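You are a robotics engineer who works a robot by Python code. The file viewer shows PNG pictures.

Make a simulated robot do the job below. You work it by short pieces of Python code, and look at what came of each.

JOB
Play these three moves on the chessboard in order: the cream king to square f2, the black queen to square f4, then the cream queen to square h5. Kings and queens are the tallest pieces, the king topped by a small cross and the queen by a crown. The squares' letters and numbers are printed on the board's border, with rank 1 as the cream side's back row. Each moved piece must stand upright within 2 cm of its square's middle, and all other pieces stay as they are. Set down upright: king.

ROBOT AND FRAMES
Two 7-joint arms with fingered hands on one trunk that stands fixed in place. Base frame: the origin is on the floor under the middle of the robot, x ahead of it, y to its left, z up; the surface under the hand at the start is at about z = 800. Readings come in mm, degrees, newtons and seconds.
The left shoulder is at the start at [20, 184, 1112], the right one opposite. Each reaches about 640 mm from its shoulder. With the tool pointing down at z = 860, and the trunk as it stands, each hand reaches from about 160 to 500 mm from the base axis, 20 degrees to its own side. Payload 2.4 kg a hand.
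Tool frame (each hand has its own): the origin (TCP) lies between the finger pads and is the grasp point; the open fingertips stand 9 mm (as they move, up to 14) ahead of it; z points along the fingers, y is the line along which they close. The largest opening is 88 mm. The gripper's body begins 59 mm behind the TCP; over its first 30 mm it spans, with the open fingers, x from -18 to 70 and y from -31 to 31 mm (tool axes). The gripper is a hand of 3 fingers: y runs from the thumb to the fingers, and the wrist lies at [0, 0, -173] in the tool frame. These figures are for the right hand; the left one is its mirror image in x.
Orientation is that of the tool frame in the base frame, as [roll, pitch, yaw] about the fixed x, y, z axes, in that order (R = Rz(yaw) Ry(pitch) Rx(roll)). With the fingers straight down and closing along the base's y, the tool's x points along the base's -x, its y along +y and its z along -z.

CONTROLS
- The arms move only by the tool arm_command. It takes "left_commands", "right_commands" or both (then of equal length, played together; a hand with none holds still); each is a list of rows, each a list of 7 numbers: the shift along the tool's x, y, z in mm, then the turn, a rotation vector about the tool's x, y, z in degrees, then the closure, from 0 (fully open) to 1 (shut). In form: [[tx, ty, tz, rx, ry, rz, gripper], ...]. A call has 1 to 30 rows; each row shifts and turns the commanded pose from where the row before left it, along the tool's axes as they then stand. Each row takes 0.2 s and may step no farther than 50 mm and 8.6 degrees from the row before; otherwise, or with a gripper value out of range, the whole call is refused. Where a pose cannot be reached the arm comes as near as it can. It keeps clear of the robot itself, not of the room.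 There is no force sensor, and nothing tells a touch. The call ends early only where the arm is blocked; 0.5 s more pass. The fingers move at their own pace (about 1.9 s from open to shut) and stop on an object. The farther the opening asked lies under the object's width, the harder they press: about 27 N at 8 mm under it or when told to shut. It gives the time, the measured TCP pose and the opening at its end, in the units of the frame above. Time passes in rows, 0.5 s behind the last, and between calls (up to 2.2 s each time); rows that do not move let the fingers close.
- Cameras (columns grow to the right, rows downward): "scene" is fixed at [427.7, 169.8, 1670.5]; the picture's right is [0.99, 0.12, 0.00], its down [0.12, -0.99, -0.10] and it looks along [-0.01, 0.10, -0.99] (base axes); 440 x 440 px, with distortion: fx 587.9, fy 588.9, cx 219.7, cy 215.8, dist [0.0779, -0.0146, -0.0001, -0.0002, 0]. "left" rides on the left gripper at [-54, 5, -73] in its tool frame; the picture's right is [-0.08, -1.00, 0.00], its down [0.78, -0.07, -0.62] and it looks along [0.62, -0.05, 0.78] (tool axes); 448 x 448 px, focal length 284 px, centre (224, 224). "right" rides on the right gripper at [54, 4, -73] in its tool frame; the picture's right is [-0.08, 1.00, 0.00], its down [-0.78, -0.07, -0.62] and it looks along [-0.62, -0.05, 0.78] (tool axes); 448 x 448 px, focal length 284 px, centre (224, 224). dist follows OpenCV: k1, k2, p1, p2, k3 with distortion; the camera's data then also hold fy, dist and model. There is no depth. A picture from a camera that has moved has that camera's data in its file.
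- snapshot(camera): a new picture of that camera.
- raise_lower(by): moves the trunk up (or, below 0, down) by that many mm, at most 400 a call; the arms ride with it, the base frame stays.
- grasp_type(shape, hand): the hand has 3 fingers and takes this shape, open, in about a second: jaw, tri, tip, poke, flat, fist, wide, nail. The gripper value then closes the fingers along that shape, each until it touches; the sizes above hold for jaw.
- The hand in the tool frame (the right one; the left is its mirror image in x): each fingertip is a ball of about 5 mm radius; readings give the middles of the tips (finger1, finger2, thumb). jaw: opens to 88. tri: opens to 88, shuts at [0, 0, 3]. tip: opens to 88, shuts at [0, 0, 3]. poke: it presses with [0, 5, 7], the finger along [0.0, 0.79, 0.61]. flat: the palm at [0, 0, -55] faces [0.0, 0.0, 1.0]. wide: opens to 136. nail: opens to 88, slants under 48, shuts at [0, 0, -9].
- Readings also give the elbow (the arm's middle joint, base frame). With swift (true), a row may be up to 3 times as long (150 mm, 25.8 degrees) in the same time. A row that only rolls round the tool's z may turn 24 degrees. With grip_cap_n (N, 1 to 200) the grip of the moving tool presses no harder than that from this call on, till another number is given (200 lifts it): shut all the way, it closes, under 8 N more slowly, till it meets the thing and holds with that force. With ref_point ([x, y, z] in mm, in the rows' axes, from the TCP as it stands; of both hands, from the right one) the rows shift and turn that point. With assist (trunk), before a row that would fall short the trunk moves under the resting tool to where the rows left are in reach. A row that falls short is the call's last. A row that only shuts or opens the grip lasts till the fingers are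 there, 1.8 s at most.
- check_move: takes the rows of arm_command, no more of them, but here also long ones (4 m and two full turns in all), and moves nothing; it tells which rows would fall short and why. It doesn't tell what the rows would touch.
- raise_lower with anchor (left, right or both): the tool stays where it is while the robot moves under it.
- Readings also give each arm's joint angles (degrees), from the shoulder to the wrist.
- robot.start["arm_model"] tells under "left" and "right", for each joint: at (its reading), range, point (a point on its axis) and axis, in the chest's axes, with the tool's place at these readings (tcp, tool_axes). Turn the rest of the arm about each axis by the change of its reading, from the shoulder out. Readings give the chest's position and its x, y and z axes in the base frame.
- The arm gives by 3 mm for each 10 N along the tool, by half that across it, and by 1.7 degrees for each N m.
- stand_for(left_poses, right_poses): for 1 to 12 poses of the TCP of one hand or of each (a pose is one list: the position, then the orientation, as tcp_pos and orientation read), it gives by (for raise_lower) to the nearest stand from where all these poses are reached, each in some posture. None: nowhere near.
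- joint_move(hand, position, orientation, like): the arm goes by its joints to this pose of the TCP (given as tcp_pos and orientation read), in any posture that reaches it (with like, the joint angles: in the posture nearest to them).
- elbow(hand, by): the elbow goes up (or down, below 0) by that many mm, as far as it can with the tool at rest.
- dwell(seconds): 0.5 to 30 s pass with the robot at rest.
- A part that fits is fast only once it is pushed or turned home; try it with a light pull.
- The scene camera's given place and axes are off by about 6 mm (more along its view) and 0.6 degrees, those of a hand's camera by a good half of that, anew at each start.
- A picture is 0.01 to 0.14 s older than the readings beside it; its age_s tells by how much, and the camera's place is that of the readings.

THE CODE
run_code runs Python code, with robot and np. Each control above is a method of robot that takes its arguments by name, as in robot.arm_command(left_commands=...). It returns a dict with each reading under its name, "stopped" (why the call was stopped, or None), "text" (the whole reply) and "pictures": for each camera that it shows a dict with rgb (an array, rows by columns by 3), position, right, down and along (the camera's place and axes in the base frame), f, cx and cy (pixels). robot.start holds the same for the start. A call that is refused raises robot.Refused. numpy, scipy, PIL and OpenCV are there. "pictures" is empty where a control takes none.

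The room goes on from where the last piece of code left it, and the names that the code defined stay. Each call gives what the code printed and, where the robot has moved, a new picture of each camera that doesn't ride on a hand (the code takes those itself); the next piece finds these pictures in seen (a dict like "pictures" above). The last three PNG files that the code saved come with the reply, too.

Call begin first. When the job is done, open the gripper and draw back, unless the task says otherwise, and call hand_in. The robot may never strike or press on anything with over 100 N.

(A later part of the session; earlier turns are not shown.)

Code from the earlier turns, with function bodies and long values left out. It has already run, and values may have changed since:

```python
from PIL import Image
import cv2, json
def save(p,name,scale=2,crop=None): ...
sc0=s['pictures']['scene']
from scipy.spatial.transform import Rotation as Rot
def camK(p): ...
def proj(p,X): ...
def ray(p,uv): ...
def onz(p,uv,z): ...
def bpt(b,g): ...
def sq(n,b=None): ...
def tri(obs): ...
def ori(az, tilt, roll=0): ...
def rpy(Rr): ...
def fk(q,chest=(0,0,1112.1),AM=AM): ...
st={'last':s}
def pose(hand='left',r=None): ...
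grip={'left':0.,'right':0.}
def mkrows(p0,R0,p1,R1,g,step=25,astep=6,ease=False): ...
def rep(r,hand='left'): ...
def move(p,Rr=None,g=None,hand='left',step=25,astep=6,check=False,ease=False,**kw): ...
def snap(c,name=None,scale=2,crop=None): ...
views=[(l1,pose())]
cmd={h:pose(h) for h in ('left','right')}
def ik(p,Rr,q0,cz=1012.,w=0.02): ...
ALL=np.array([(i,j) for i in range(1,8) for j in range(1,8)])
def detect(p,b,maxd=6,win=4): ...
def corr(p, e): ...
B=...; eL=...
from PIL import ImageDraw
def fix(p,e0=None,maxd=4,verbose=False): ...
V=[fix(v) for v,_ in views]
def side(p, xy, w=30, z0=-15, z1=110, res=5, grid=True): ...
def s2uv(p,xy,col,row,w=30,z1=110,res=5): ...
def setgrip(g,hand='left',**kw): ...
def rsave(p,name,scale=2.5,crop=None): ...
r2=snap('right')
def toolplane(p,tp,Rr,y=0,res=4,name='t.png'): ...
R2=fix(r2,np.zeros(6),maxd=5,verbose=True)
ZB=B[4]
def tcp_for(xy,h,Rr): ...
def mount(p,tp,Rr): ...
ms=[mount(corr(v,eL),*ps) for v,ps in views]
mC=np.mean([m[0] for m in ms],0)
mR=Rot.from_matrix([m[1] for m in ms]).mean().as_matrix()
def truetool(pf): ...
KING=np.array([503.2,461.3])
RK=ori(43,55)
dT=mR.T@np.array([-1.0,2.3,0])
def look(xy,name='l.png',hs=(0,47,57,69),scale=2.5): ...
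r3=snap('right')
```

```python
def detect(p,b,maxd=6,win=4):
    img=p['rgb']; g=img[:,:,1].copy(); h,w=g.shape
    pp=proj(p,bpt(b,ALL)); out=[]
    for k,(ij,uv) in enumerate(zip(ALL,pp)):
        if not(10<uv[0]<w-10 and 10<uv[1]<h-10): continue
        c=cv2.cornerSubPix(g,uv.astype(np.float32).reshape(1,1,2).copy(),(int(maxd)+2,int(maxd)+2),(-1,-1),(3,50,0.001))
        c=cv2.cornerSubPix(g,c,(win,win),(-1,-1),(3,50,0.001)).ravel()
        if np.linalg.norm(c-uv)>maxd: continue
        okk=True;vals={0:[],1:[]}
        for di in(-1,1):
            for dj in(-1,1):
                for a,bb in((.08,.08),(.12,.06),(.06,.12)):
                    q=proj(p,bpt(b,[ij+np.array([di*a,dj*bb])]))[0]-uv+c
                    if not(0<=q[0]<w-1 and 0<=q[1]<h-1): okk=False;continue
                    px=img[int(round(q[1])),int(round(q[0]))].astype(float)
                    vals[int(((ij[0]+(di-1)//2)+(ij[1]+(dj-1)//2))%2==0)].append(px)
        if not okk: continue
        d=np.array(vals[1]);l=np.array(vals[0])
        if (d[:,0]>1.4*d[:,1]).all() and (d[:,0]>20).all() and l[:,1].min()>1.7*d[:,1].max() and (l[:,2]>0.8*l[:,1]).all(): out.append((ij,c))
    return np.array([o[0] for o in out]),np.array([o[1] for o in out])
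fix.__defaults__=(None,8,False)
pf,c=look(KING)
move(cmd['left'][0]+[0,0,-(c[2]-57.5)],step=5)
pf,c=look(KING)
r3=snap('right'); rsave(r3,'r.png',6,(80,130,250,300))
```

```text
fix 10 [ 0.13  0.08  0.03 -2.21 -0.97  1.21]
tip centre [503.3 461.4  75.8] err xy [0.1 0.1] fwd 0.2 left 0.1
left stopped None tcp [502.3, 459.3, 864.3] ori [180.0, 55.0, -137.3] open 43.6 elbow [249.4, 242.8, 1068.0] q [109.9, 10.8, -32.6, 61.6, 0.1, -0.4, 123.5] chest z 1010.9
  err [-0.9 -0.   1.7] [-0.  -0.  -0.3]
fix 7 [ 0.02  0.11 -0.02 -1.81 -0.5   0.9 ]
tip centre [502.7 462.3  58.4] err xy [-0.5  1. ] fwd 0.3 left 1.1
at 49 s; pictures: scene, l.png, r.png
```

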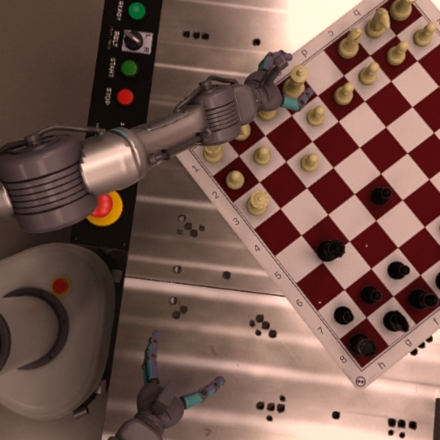

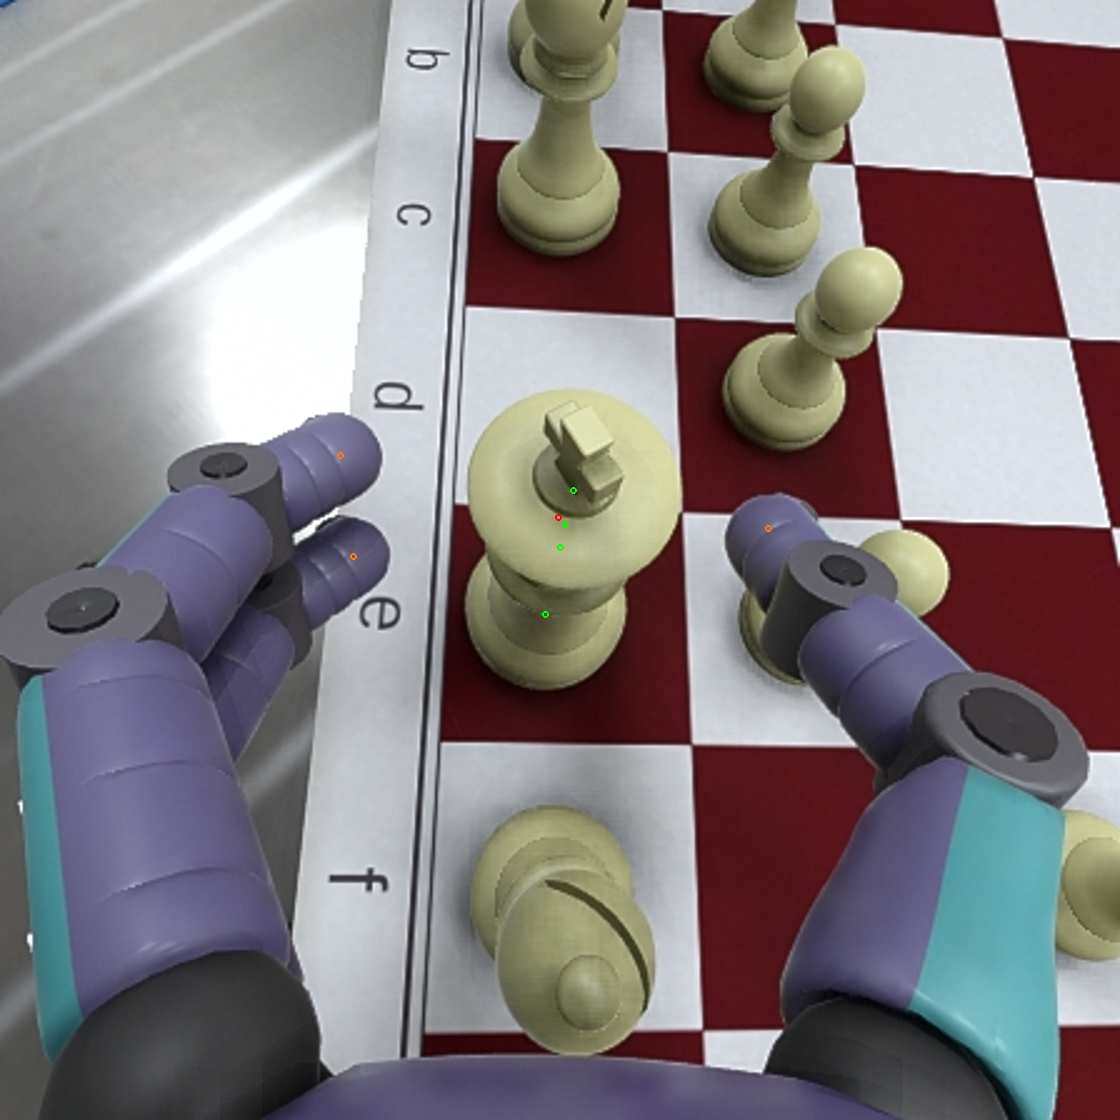

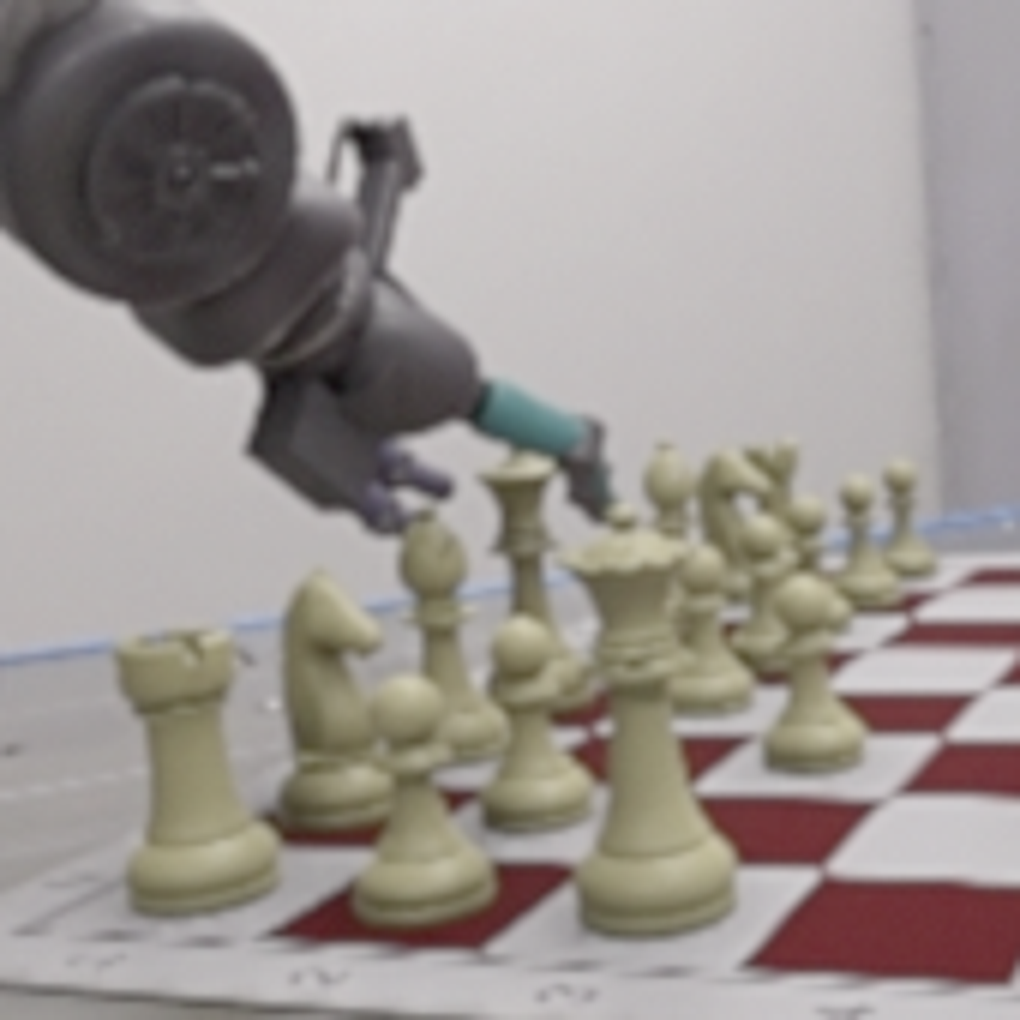

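```python
move(cmd['left'][0]+[0,0,-1.5],step=5)
setgrip(0.7,grip_cap_n=5)
a=snap('left')['rgb']
setgrip(1.0,grip_cap_n=5)
r=robot.dwell(seconds=0.5); st['last']=r; print(r['left_opening'],r['left_fingertips'])
pf,c=look(KING)
r3=snap('right'); rsave(r3,'r.png',6,(80,130,250,300))
```

```text
left stopped None tcp [502.6, 460.3, 860.7] ori [-179.9, 54.9, -137.3] open 43.6 elbow [247.3, 243.6, 1071.0] q [109.5, 10.9, -32.6, 61.4, 0.3, -0.4, 123.5] chest z 1010.9
  err [-0.6  1.  -0.4] [-0.1  0.  -0.4]
g 0.7 open 26.5 tips [[-8.3, 17.9, 3.5], [8.2, 18.2, 2.6], [-0.3, -19.4, 1.8]] None
g 1.0 open 12.3 tips [[-7.9, 12.4, 3.9], [8.2, 10.3, 2.3], [0.3, -11.8, 3.2]] None
12.4 [[-7.9, 12.4, 3.9], [8.2, 10.3, 2.3], [0.3, -11.8, 3.2]]
fix 6 [-0.    0.06  0.05 -1.89 -1.49  1.28]
tip centre [502.9 462.3  56.7] err xy [-0.3  1. ] fwd 0.5 left 0.9
at 53 s; pictures: scene, l.png, r.png
```

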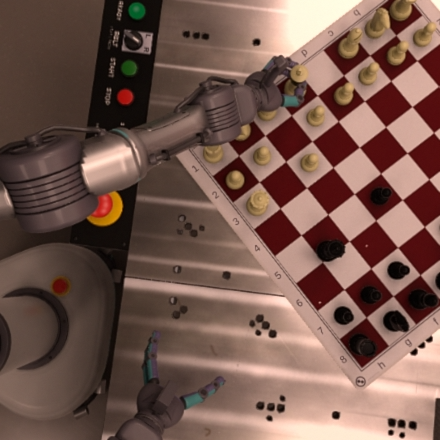

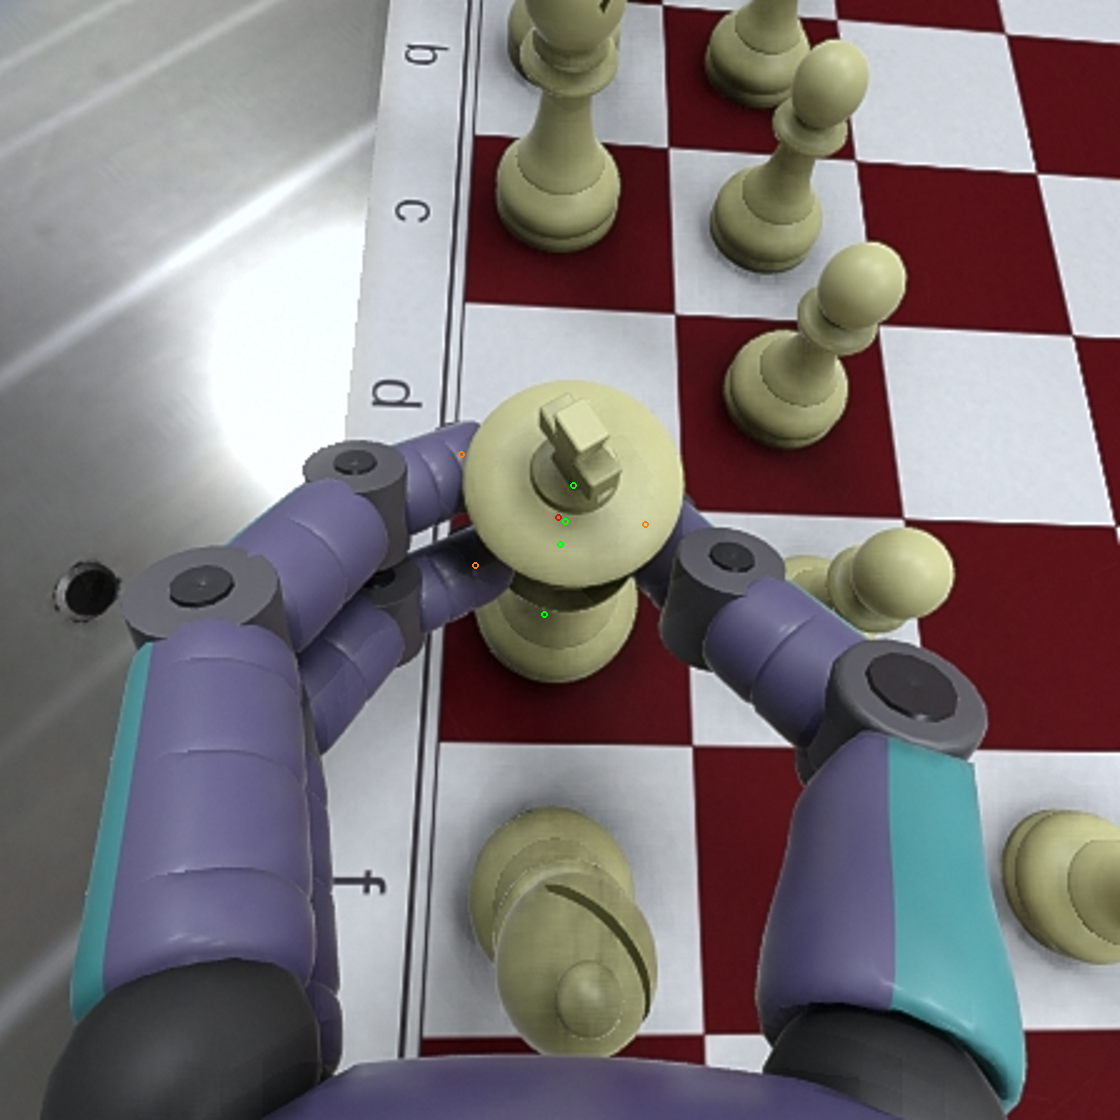

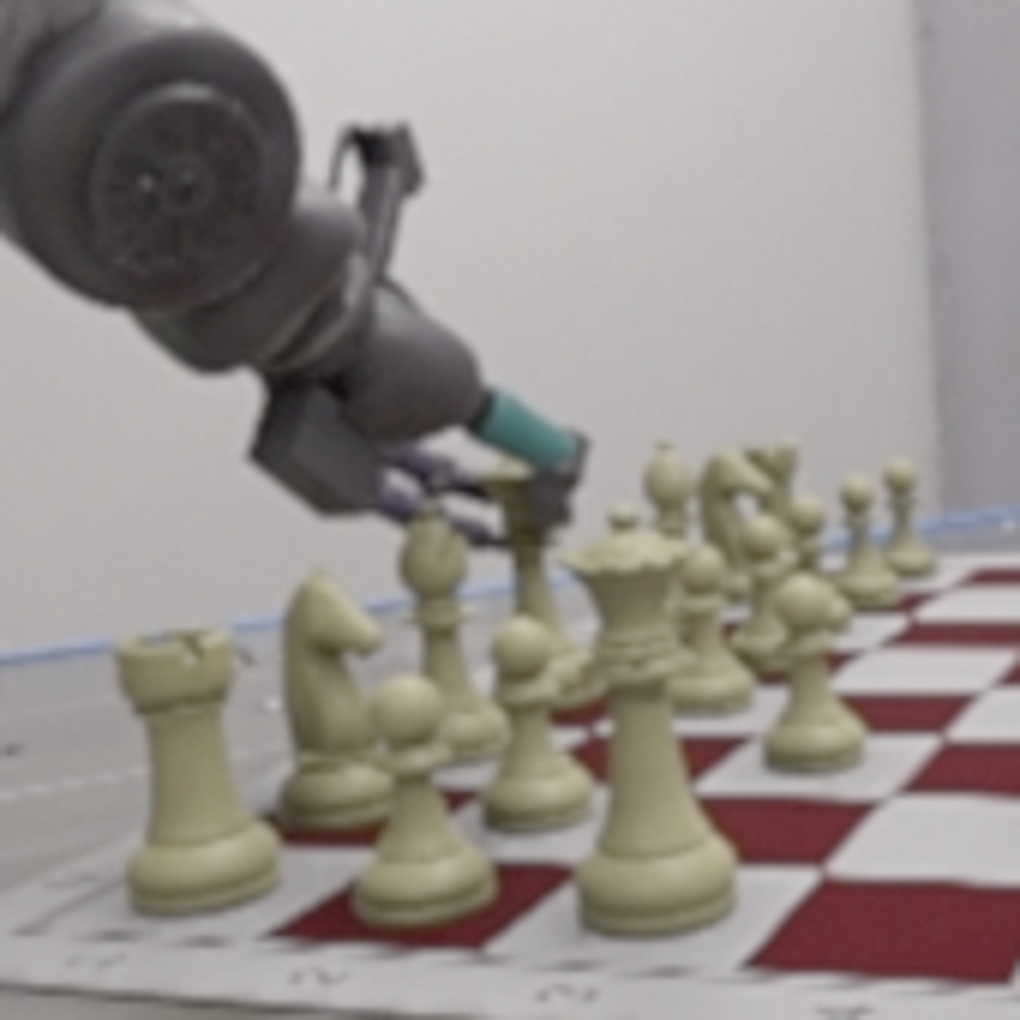

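```python
g0=cmd['left'][0].copy(); kgrasp=c.copy(); held0=snap('left')['rgb']
move(g0+[0,0,15],step=5)
h1=snap('left')['rgb']
Image.fromarray(np.hstack([held0[120:320,130:330],h1[120:320,130:330]])).resize((1200,600),Image.BICUBIC).save('l.png')
r3=snap('right'); rsave(r3,'r.png',6,(80,130,250,300))
```

```text
left stopped None tcp [503.9, 458.7, 875.3] ori [180.0, 54.8, -137.2] open 12.4 elbow [246.6, 243.1, 1080.1] q [112.2, 10.7, -32.4, 62.4, -0.2, -1.7, 122.5] chest z 1010.9
  err [ 0.7 -0.6 -0.8] [-0.1  0.1 -0.2]
at 54 s; pictures: scene, l.png, r.png
```

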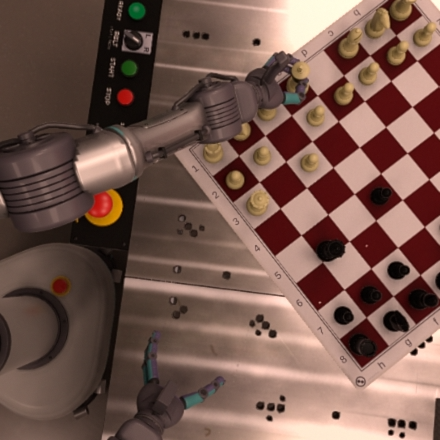

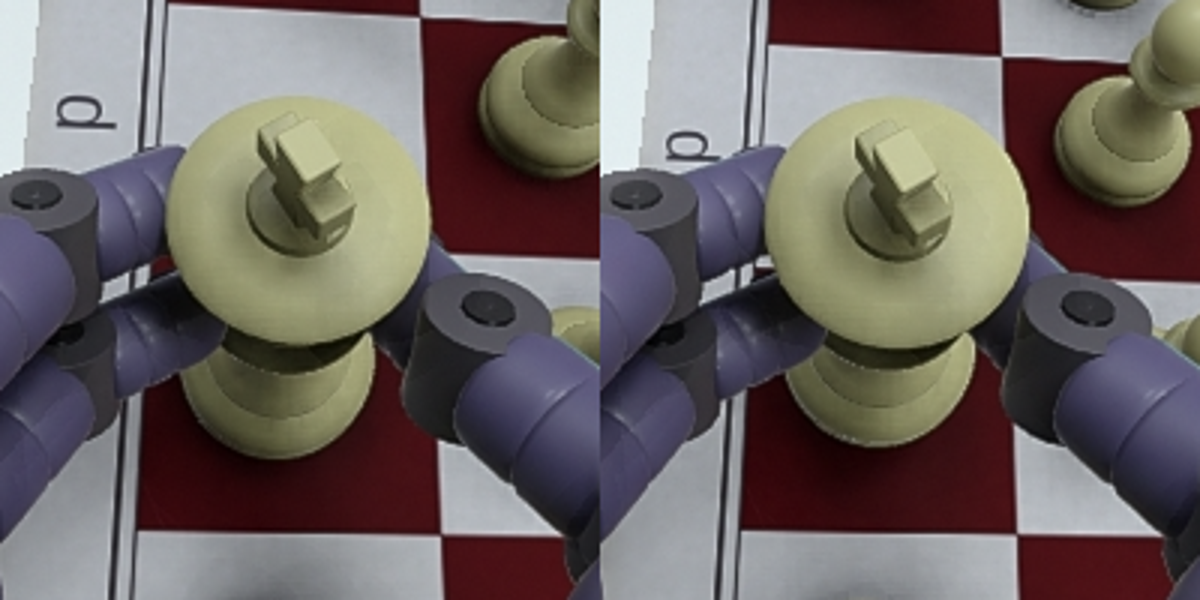

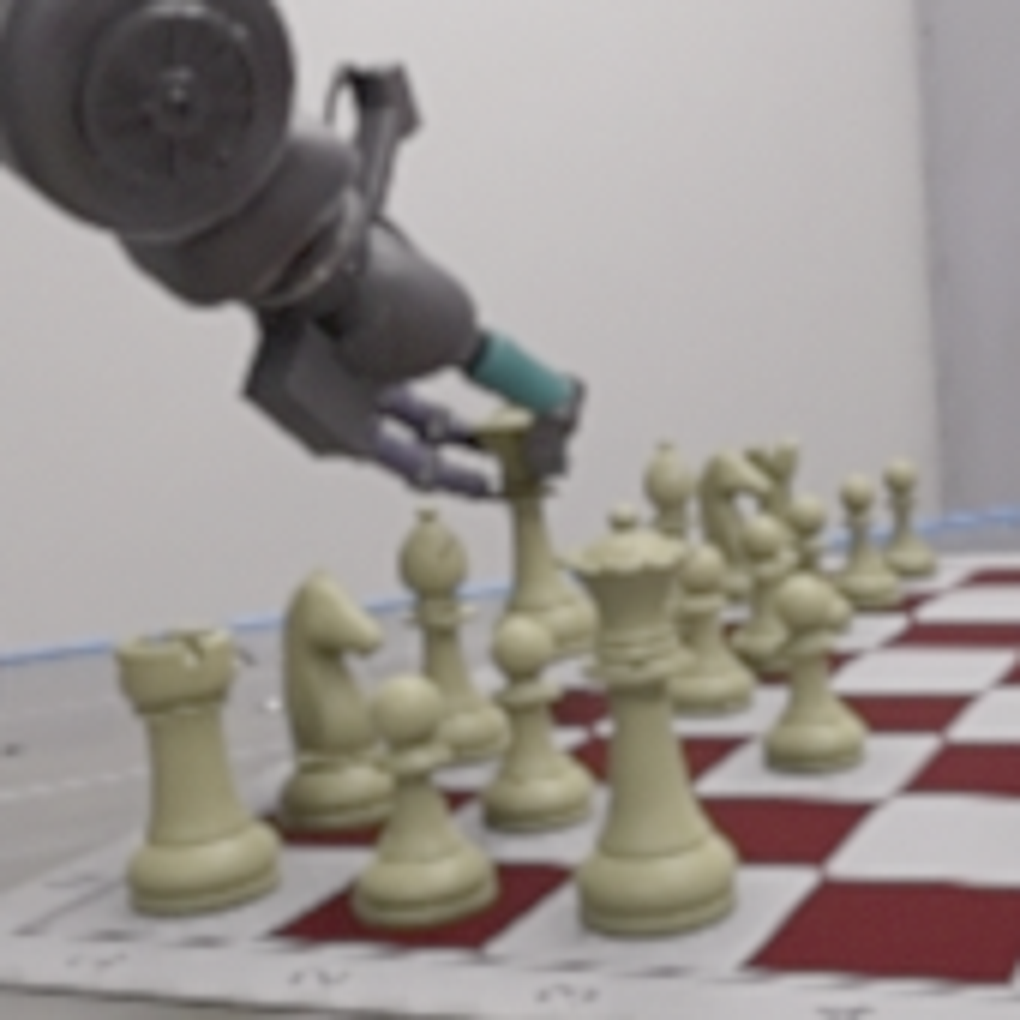

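```python
def path(wps,g=None,hand='left',**kw):
    p0,R0=cmd[hand]; g=grip[hand] if g is None else g; rows=[]
    for w in wps:
        p,Rr,step=w; p=np.array(p,float); Rr=R0 if Rr is None else Rr
        rows+=mkrows(p0,R0,p,Rr,g,step,5); p0,R0=p,Rr
    assert len(rows)<=30
    r=robot.arm_command(**{hand+'_commands':rows},**kw); rep(r,hand); grip[hand]=g
    pm,Rm=pose(hand,r); print('  err',(pm-p0).round(1))
    if r['stopped'] or np.linalg.norm(pm-p0)>6:
        cmd[hand]=(pm,Rm); print(r['text']); raise RuntimeError('short')
    cmd[hand]=(p0,R0)
dK=np.r_[sq('f2')[:2]-KING,0]
path([(g0+[0,0,72],None,20),(g0+dK+[0,0,72],None,20)])
h2=snap('left')['rgb']
Image.fromarray(np.hstack([h1[120:320,130:330],h2[120:320,130:330]])).resize((1200,600),Image.BICUBIC).save('l.png')
r3=snap('right'); rsave(r3,'r.png',5,(90,90,300,300))
```

```text
left stopped None tcp [504.8, 384.7, 932.5] ori [-179.9, 55.0, -137.2] open 12.3 elbow [231.8, 173.7, 1122.1] q [122.7, -5.9, -35.9, 75.5, 4.9, -6.5, 125.7] chest z 1010.9
  err [-0.7  0.2 -0.6]
at 55 s; pictures: scene, l.png, r.png
```

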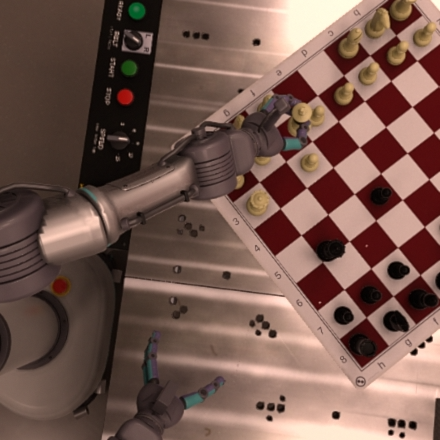

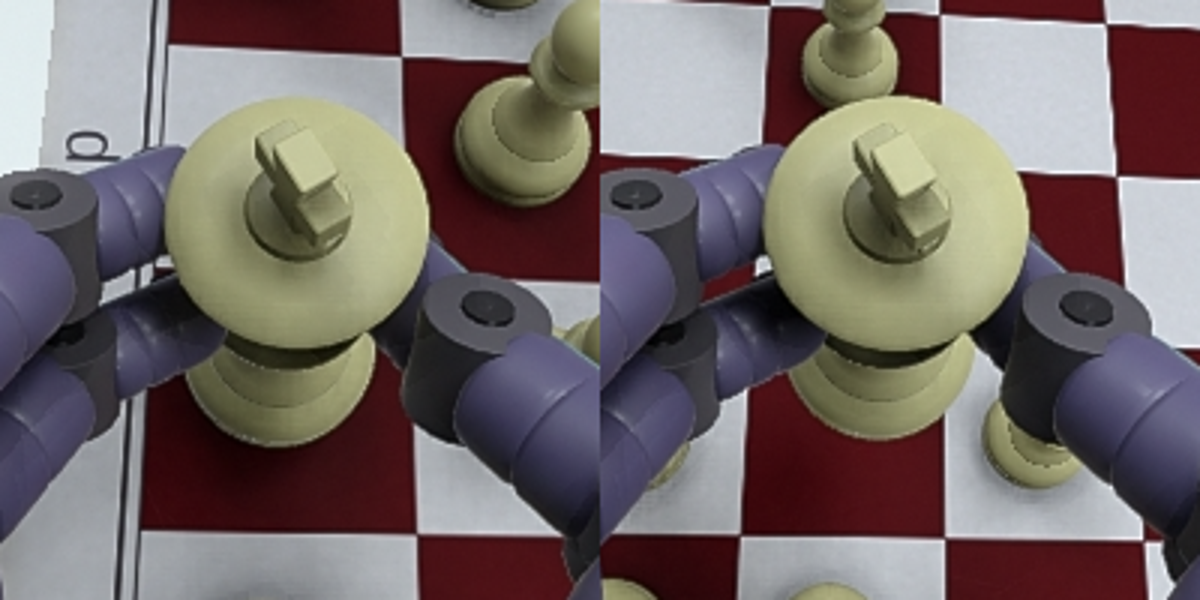

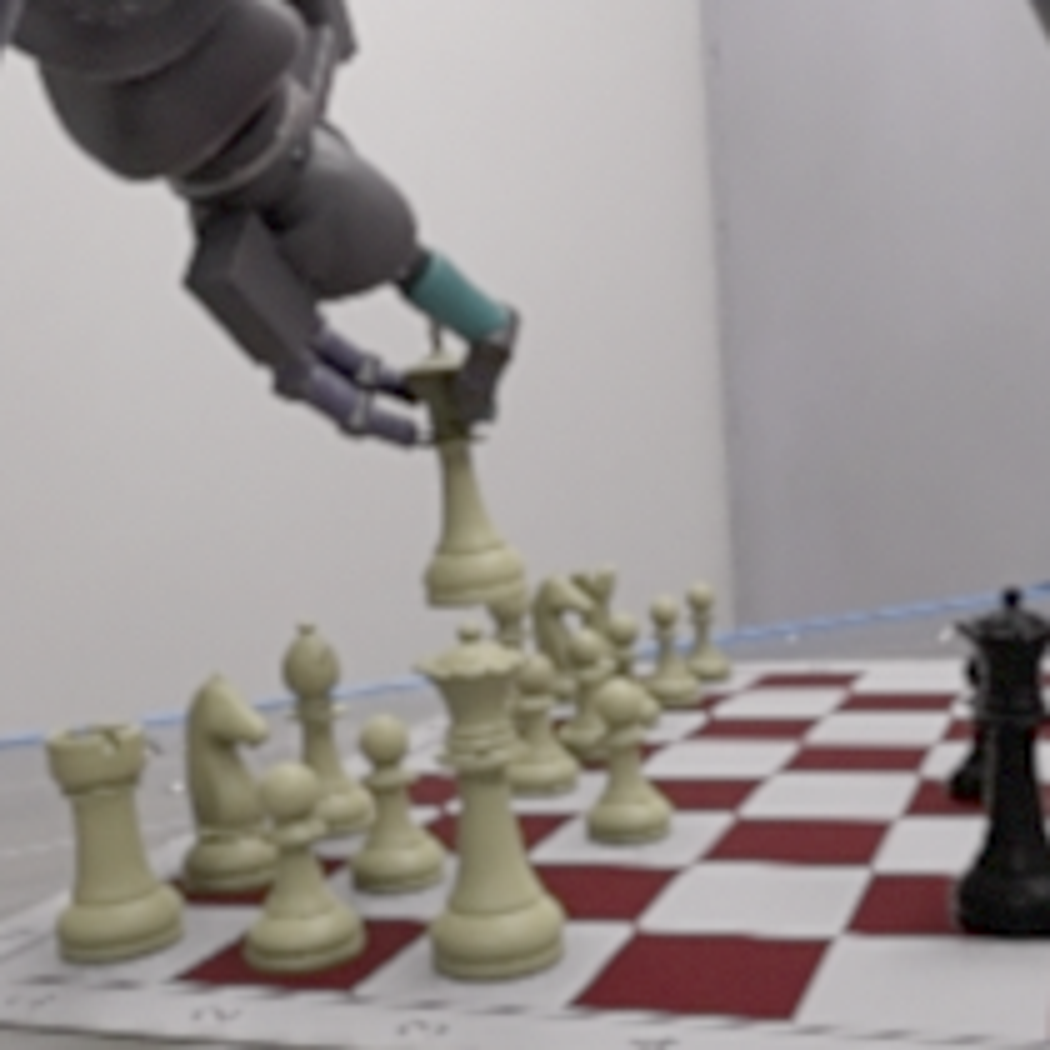

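```python
def upright(Rr,fwd_deg,left_deg):
    # the piece's top leans by these angles (forward, left): give the hand orientation that rights it
    f_=Rr.apply([0,0,1]);f_[2]=0;f_/=np.linalg.norm(f_); l_=np.array([-f_[1],f_[0],0])
    u=np.array([0,0,1.])+np.tan(np.radians(fwd_deg))*f_+np.tan(np.radians(left_deg))*l_;u/=np.linalg.norm(u)
    ax=np.cross(u,[0,0,1.]); return Rot.from_rotvec(ax/np.linalg.norm(ax)*np.arcsin(np.linalg.norm(ax)))*Rr
TC=np.array([0,-.3,3])
RK2=upright(RK,-4.5,2.7)
gp=g0+dK+RK.apply(TC)-RK2.apply(TC)
path([(gp+[0,0,60],RK2,15),(gp+[0,0,8],None,13)])
pf,c=look(sq('f2'))
r3=snap('right'); rsave(r3,'r.png',5,(90,110,300,320))
```

```text
left stopped None tcp [504.9, 384.7, 871.0] ori [175.9, 50.7, -139.9] open 11.5 elbow [249.4, 178.2, 1083.9] q [112.7, -5.0, -36.7, 70.4, 6.8, -7.5, 127.0] chest z 1010.9
  err [-0.8  0.2  1.7]
fix 13 [ 0.15  0.03 -0.06 -2.38 -0.81  0.97]
tip centre [505.2 387.1  64.6] err xy [-0.3  0.7] fwd 0.3 left 0.7
at 57 s; pictures: scene, l.png, r.png
```

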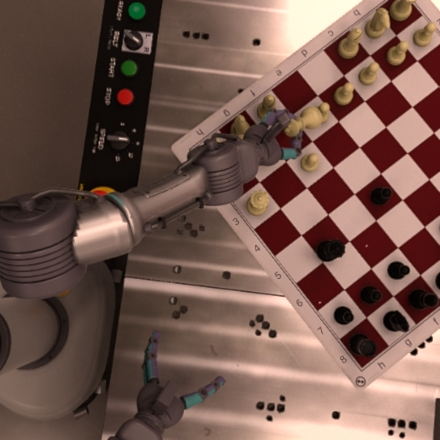

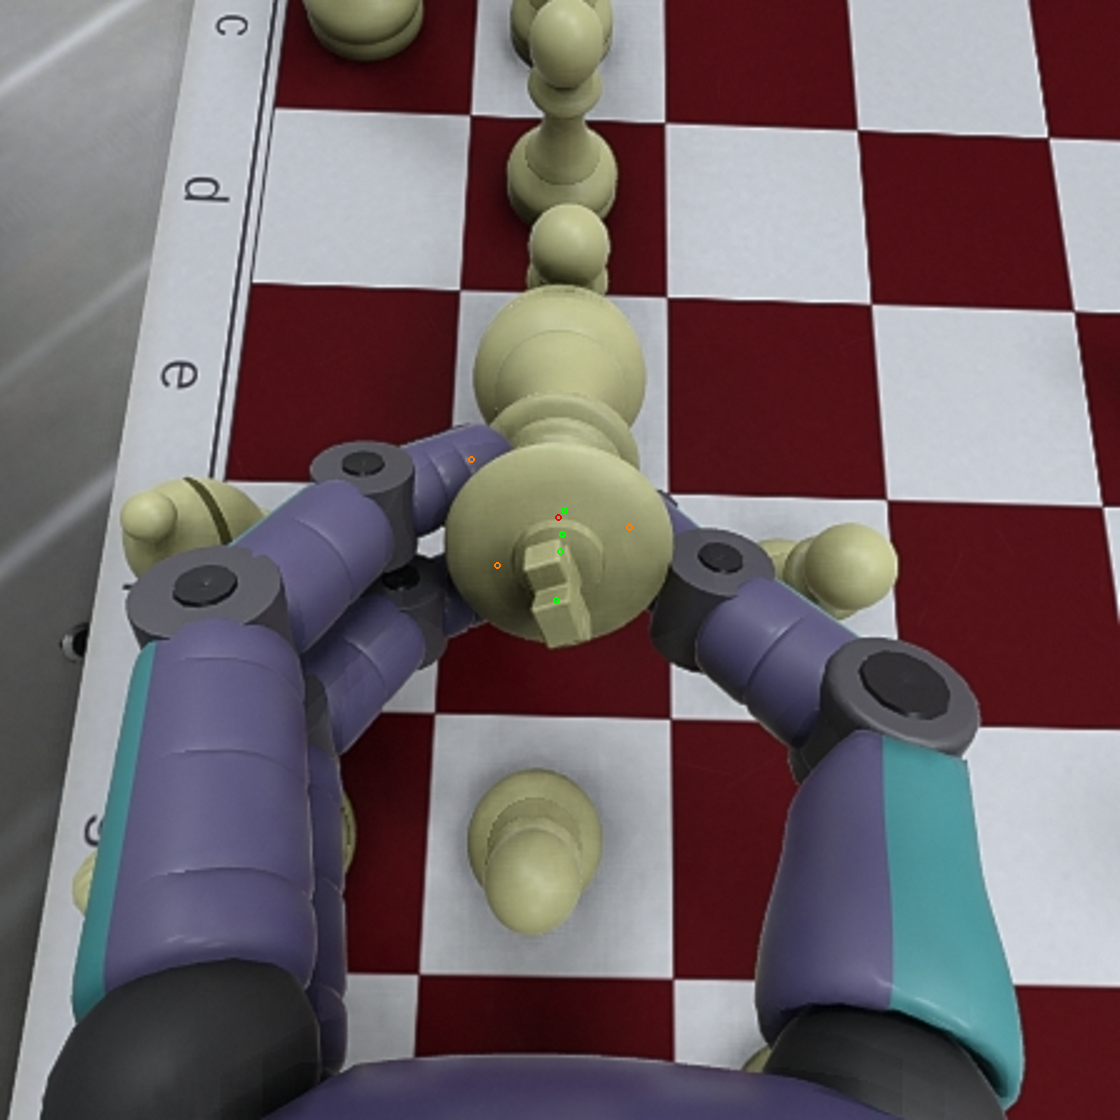

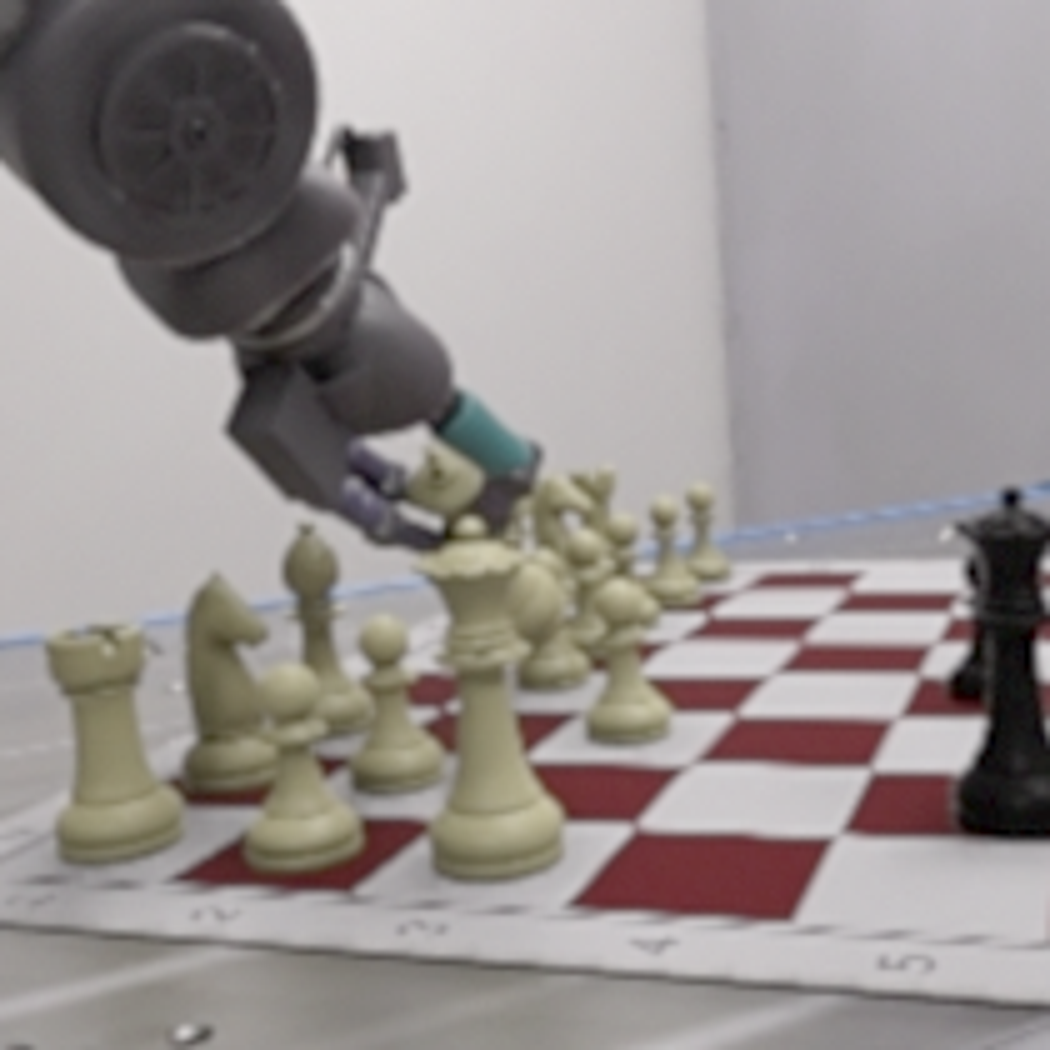

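```python
def circ3(pf,u,v,rpx,rmm,scale=2.5):
    uv=(np.array([u,v]))/scale-.5; C,d=ray(pf,[uv]); d=d[0]
    depth=284*rmm/(rpx/scale); return C+d*depth/(d@pf['along'])
D_=circ3(pf,559,541,112,12.25); Bs=circ3(pf,559.5,372,86.5,16)
ax=D_-Bs; print(D_-[0,0,ZB],Bs-[0,0,ZB],np.linalg.norm(ax),np.degrees(np.arccos(ax[2]/np.linalg.norm(ax))))
tp,Rr=truetool(pf); print('axis in tool',Rr.inv().apply(ax/np.linalg.norm(ax)))
print('e2 head now',onz(pf,[np.array([569,246])/2.5-.5],ZB+39.6))
print('e2 head before',tri([(V[1],(389/2.5,379/2.5)),(V[3],(302/2,347/2)),(V[7],(258,675-448))]))
sc=seen['scene']
Image.fromarray(np.hstack([sc0['rgb'][60:180,240:360],sc['rgb'][60:180,240:360]])).resize((1440,720),Image.BICUBIC).save('s.png')
```

```text
[500.54377538 382.57508167  78.39315719] [531.47331308 413.20959592  32.99538881] 62.897274498581844 43.79866123874656
axis in tool [-0.11984639  0.01381377 -0.99269634]
e2 head now [[547.63645787 427.63696867 841.79921669]]
e2 head before (array([540.3, 421.4, 841.4]), [0.4, 0.6, 0.5])
at 57 s; pictures: s.png
```

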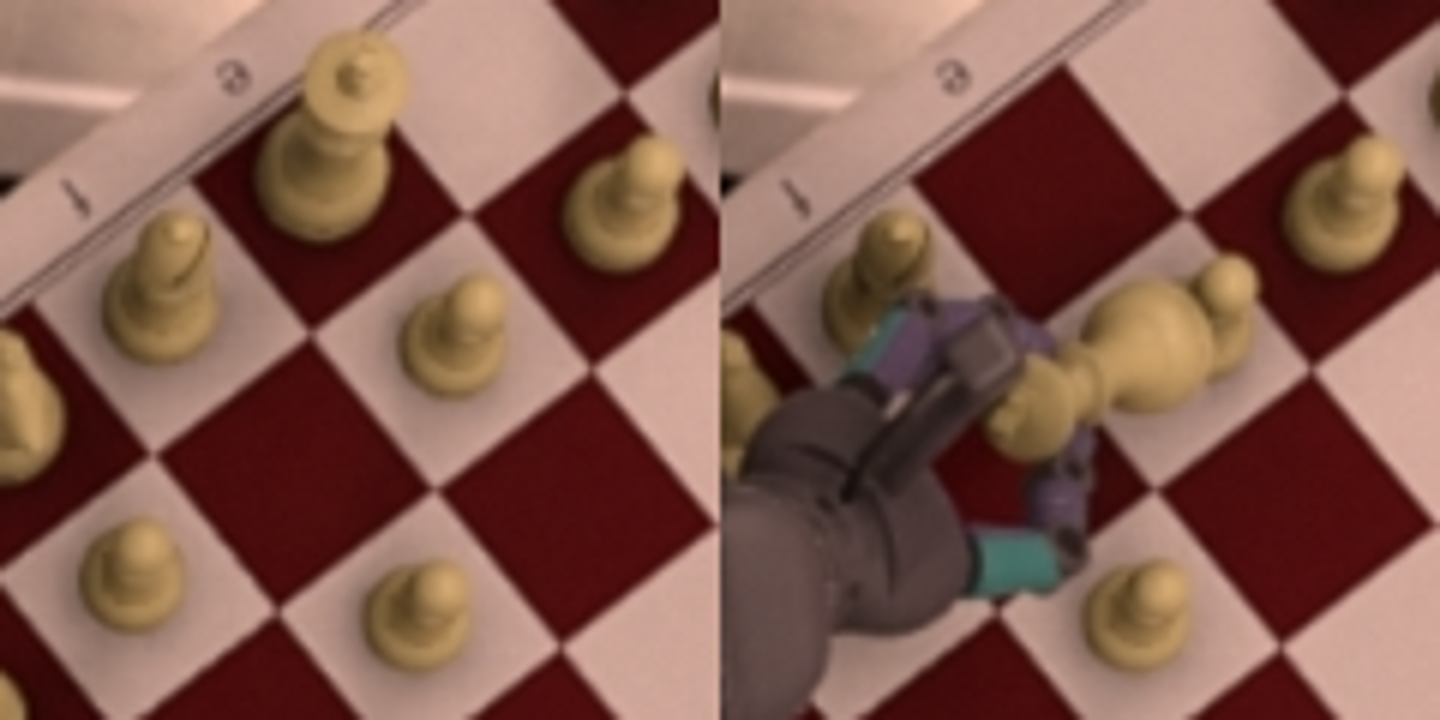

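```python
u=ax/np.linalg.norm(ax)
p=cmd['left'][0]
path([(p+u*10,None,2.5),(p+u*10+[-4,-4,30],None,10)])
pf,c=look(sq('f2'))
r3=snap('right'); rsave(r3,'r.png',5,(90,110,300,320))
sc=snap('scene')
Image.fromarray(np.hstack([sc0['rgb'][60:180,240:360],sc['rgb'][60:180,240:360]])).resize((1440,720),Image.BICUBIC).save('s.png')
```

```text
left stopped None tcp [497.8, 376.0, 907.5] ori [175.9, 50.7, -139.9] open 10.7 elbow [240.7, 172.8, 1116.3] q [120.6, -7.1, -35.5, 76.2, 6.3, -9.4, 124.6] chest z 1010.9
  err [1.  0.4 1. ]
fix 20 [-0.    0.05 -0.04 -0.56 -0.94 -0.08]
tip centre [496.6 377.6 101.8] err xy [-8.9 -8.8] fwd -12.5 left 0.2
at 59 s; pictures: scene, l.png, r.png, s.png
```

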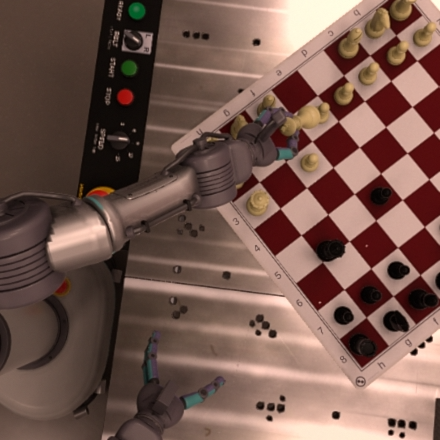

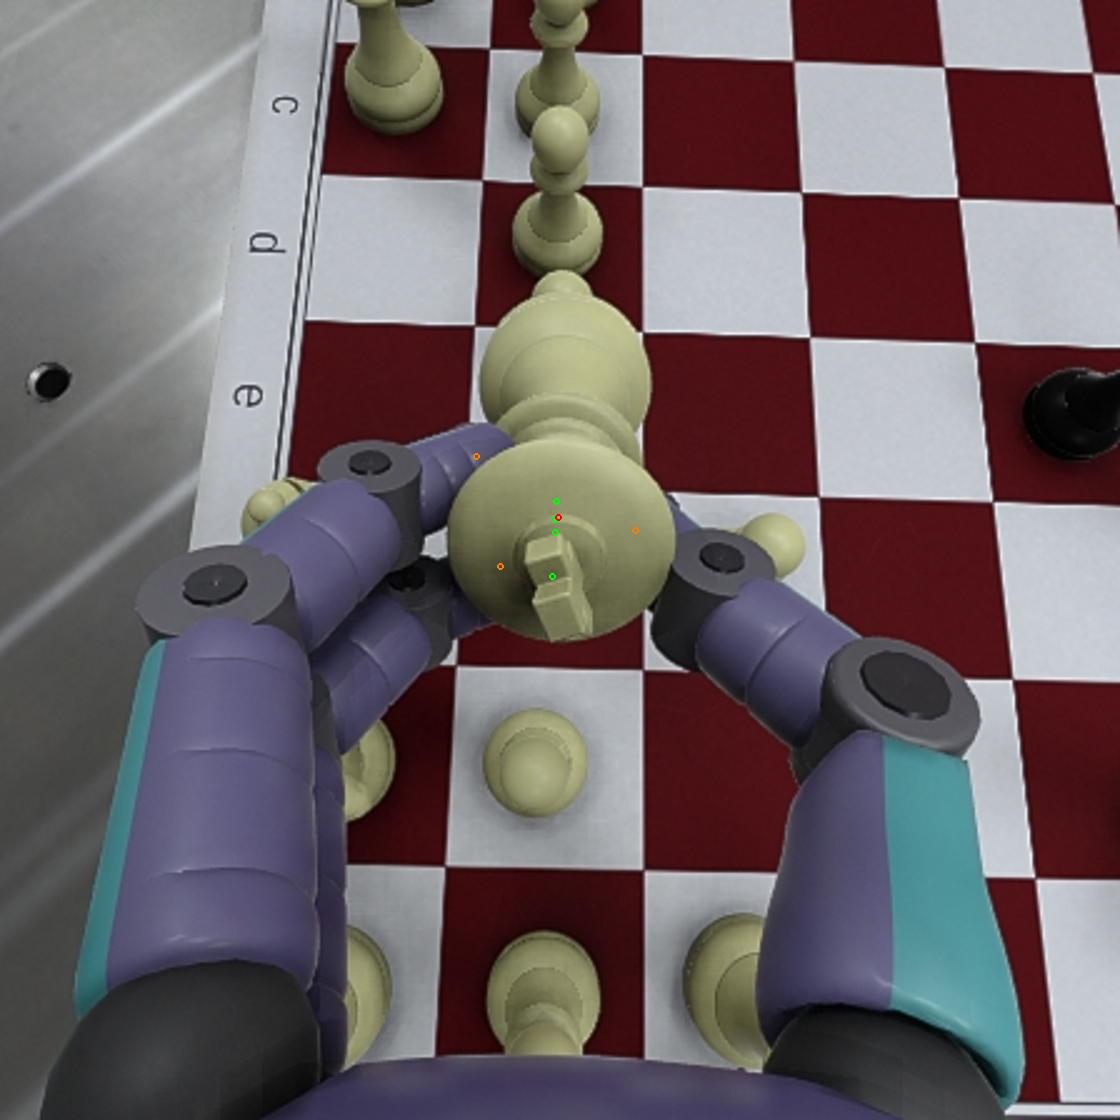

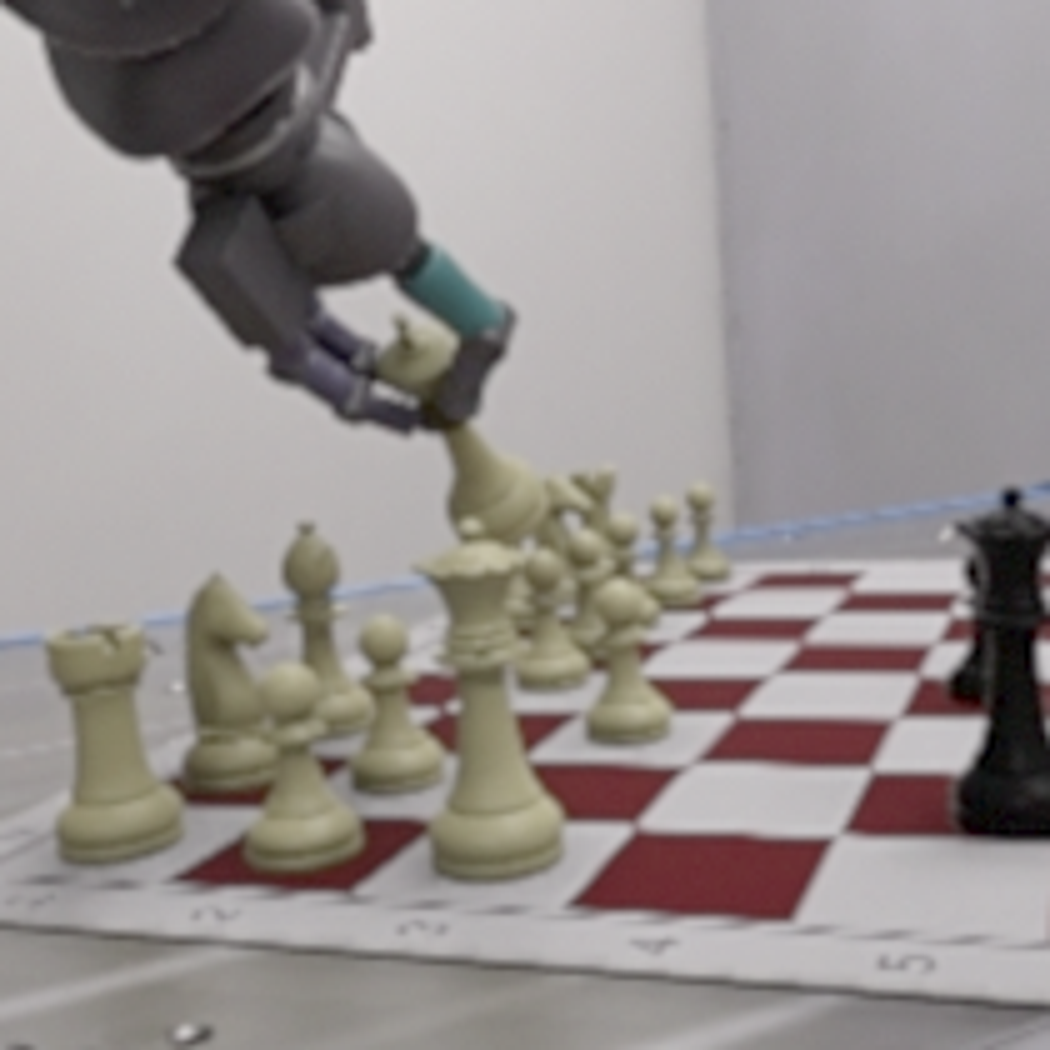

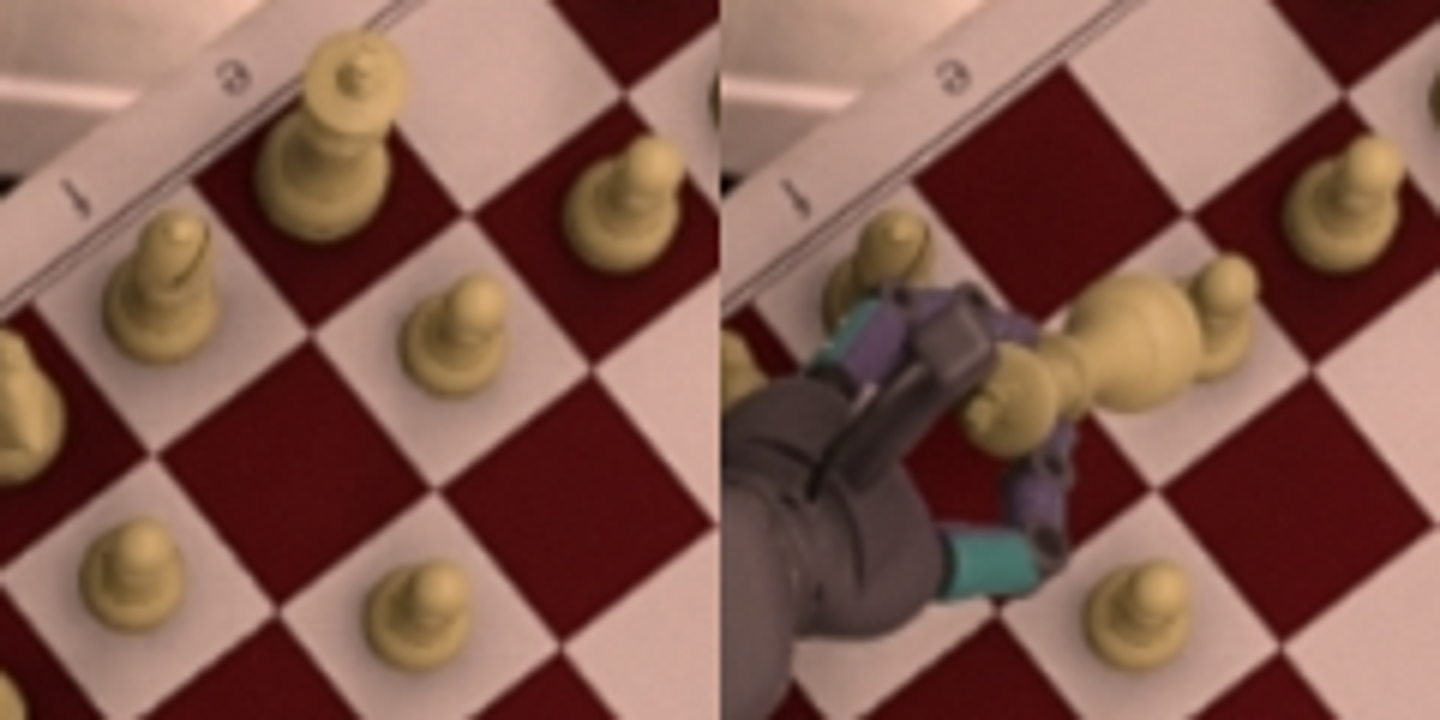

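```python
def piece_in_tool(pf,top,base,rt,rb,hb=6):
    D_=circ3(pf,*top,rt); Bs=circ3(pf,*base,rb); tp,Rr=truetool(pf)
    a=(D_-Bs)/np.linalg.norm(D_-Bs)
    print('len',np.linalg.norm(D_-Bs).round(1),'lean',np.degrees(np.arccos(a[2])).round(1),'axis',a.round(3),'base',(Bs-a*hb-[0,0,ZB]).round(1))
    return Rr.inv().apply(Bs-a*hb-tp),Rr.inv().apply(a)
kb,ka=piece_in_tool(pf,(561,538,113),(566,378,85.5),12.25,16); print(kb,ka)
def place_pose(xy,Rr,kb,ka,rb=15.5,gap=0):
    a=Rr.apply(ka); lean=np.arccos(a[2]); h=a.copy();h[2]=0;h/=max(np.linalg.norm(h),1e-6)
    edge=np.r_[xy[:2],ZB+gap]+h*rb          # the rim point that touches first
    bc=edge-h*rb*np.cos(lean)+np.array([0,0,rb*np.sin(lean)])
    return bc-Rr.apply(kb),np.degrees(lean)
tgt=sq('f2')[:2]-3*np.array([np.cos(np.radians(23)),np.sin(np.radians(23))])
for tilt in (16,18,20,22,24):
    Rr=ori(23,tilt); pp,lean=place_pose(tgt,Rr,kb,ka)
    w=pp-Rr.apply([0,0,173])
    print(tilt,pp.round(1),round(lean,1),np.linalg.norm(w-[19.8,184.2,1011]).round(1),ik(pp,Rr,np.array(st['last']['left_joint angles']),1011))
    p0,R0=cmd['left']
    rows=mkrows(p0,R0,pp+[0,0,45],Rr,1,20,4)+mkrows(pp+[0,0,45],Rr,pp,Rr,1,10,4)
    print('   ',len(rows),robot.check_move(left_commands=rows)['text'][:400])
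```

```text
len 64.3 lean 42.1 axis [-0.488 -0.46   0.742] base [526.5 405.4  64.2]
[ 5.21659408 -1.32796843 56.92375724] [-0.14970325  0.03180822 -0.98821919]
16 [492.3 382.3 860.4] 7.6 464.9 (array([ 98.9,  20.6, -19.6,  14. ,  16.9, -68.6,  88.1]), np.float64(1.5), array([ 242.,  276., 1021.]))
    15 every row is in reach
left fingertips at the last pose, as now bent (base frame): [[496.0, 395.0, 860.0], [484.0, 385.0, 857.0], [497.0, 372.0, 859.0]]
18 [490.4 381.5 860.5] 9.6 457.0 (array([107.5,  18.9, -17.4,  31.5,  12.5, -57.7,  86.6]), np.float64(0.1), array([ 241.,  269., 1055.]))
    15 every row is in reach
left fingertips at the last pose, as now bent (base frame): [[495.0, 394.0, 861.0], [482.0, 384.0, 857.0], [496.0, 371.0, 859.0]]
20 [488.5 380.7 860.6] 11.5 449.2 (array([112.2,  18.4, -16.2,  41.1,  10.1, -50.4,  86.4]), np.float64(0.0), array([ 237.,  266., 1073.]))
    14 every row is in reach
left fingertips at the last pose, as now bent (base frame): [[493.0, 393.0, 861.0], [480.0, 384.0, 856.0], [494.0, 371.0, 859.0]]
22 [486.6 379.9 860.6] 13.5 441.5 (array([115.6,  18.3, -15.2,  48.1,   8. , -44.4,  86.7]), np.float64(0.0), array([ 234.,  266., 1086.]))
    14 every row is in reach
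left fingertips at the last pose, as now bent (base frame): [[491.0, 392.0, 862.0], [478.0, 383.0, 857.0], [492.0, 370.0, 860.0]]
24 [484.8 379.1 860.5] 15.5 433.9 (array([118.3,  18.3, -14.4,  53.9,   6. , -39. ,  87.3]), np.float64(0.0), array([ 230.,  266., 1096.]))
    14 every row is in reach
left fingertips at the last pose, as now bent (base frame): [[489.0, 392.0, 862.0], [477.0, 382.0, 856.0], [490.0, 369.0, 859.0]]
at 59 s; pictures: scene
```

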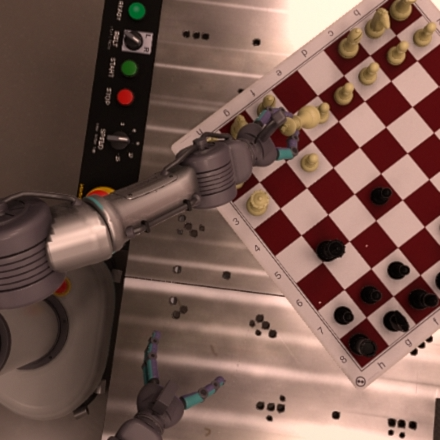

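```python
RK3=ori(23,18); pp,lean=place_pose(tgt,RK3,kb,ka)
path([(pp+[0,0,56],RK3,8)])
pf,c=look(sq('f2'))
r3=snap('right'); rsave(r3,'r.png',5,(90,110,300,320))
```

```text
left stopped None tcp [490.3, 381.1, 916.3] ori [179.9, 17.8, -157.0] open 9.3 elbow [237.7, 272.9, 1065.7] q [110.2, 21.0, -9.9, 21.0, 2.2, -69.9, 89.9] chest z 1010.9
  err [-0.1 -0.4 -0.2]
fix 10 [ 0.15  0.12 -0.    0.12 -1.77  1.41]
tip centre [488.3 381.3 110.5] err xy [-17.2  -5.1] fwd -17.8 left 2.2
at 61 s; pictures: scene, l.png, r.png
```

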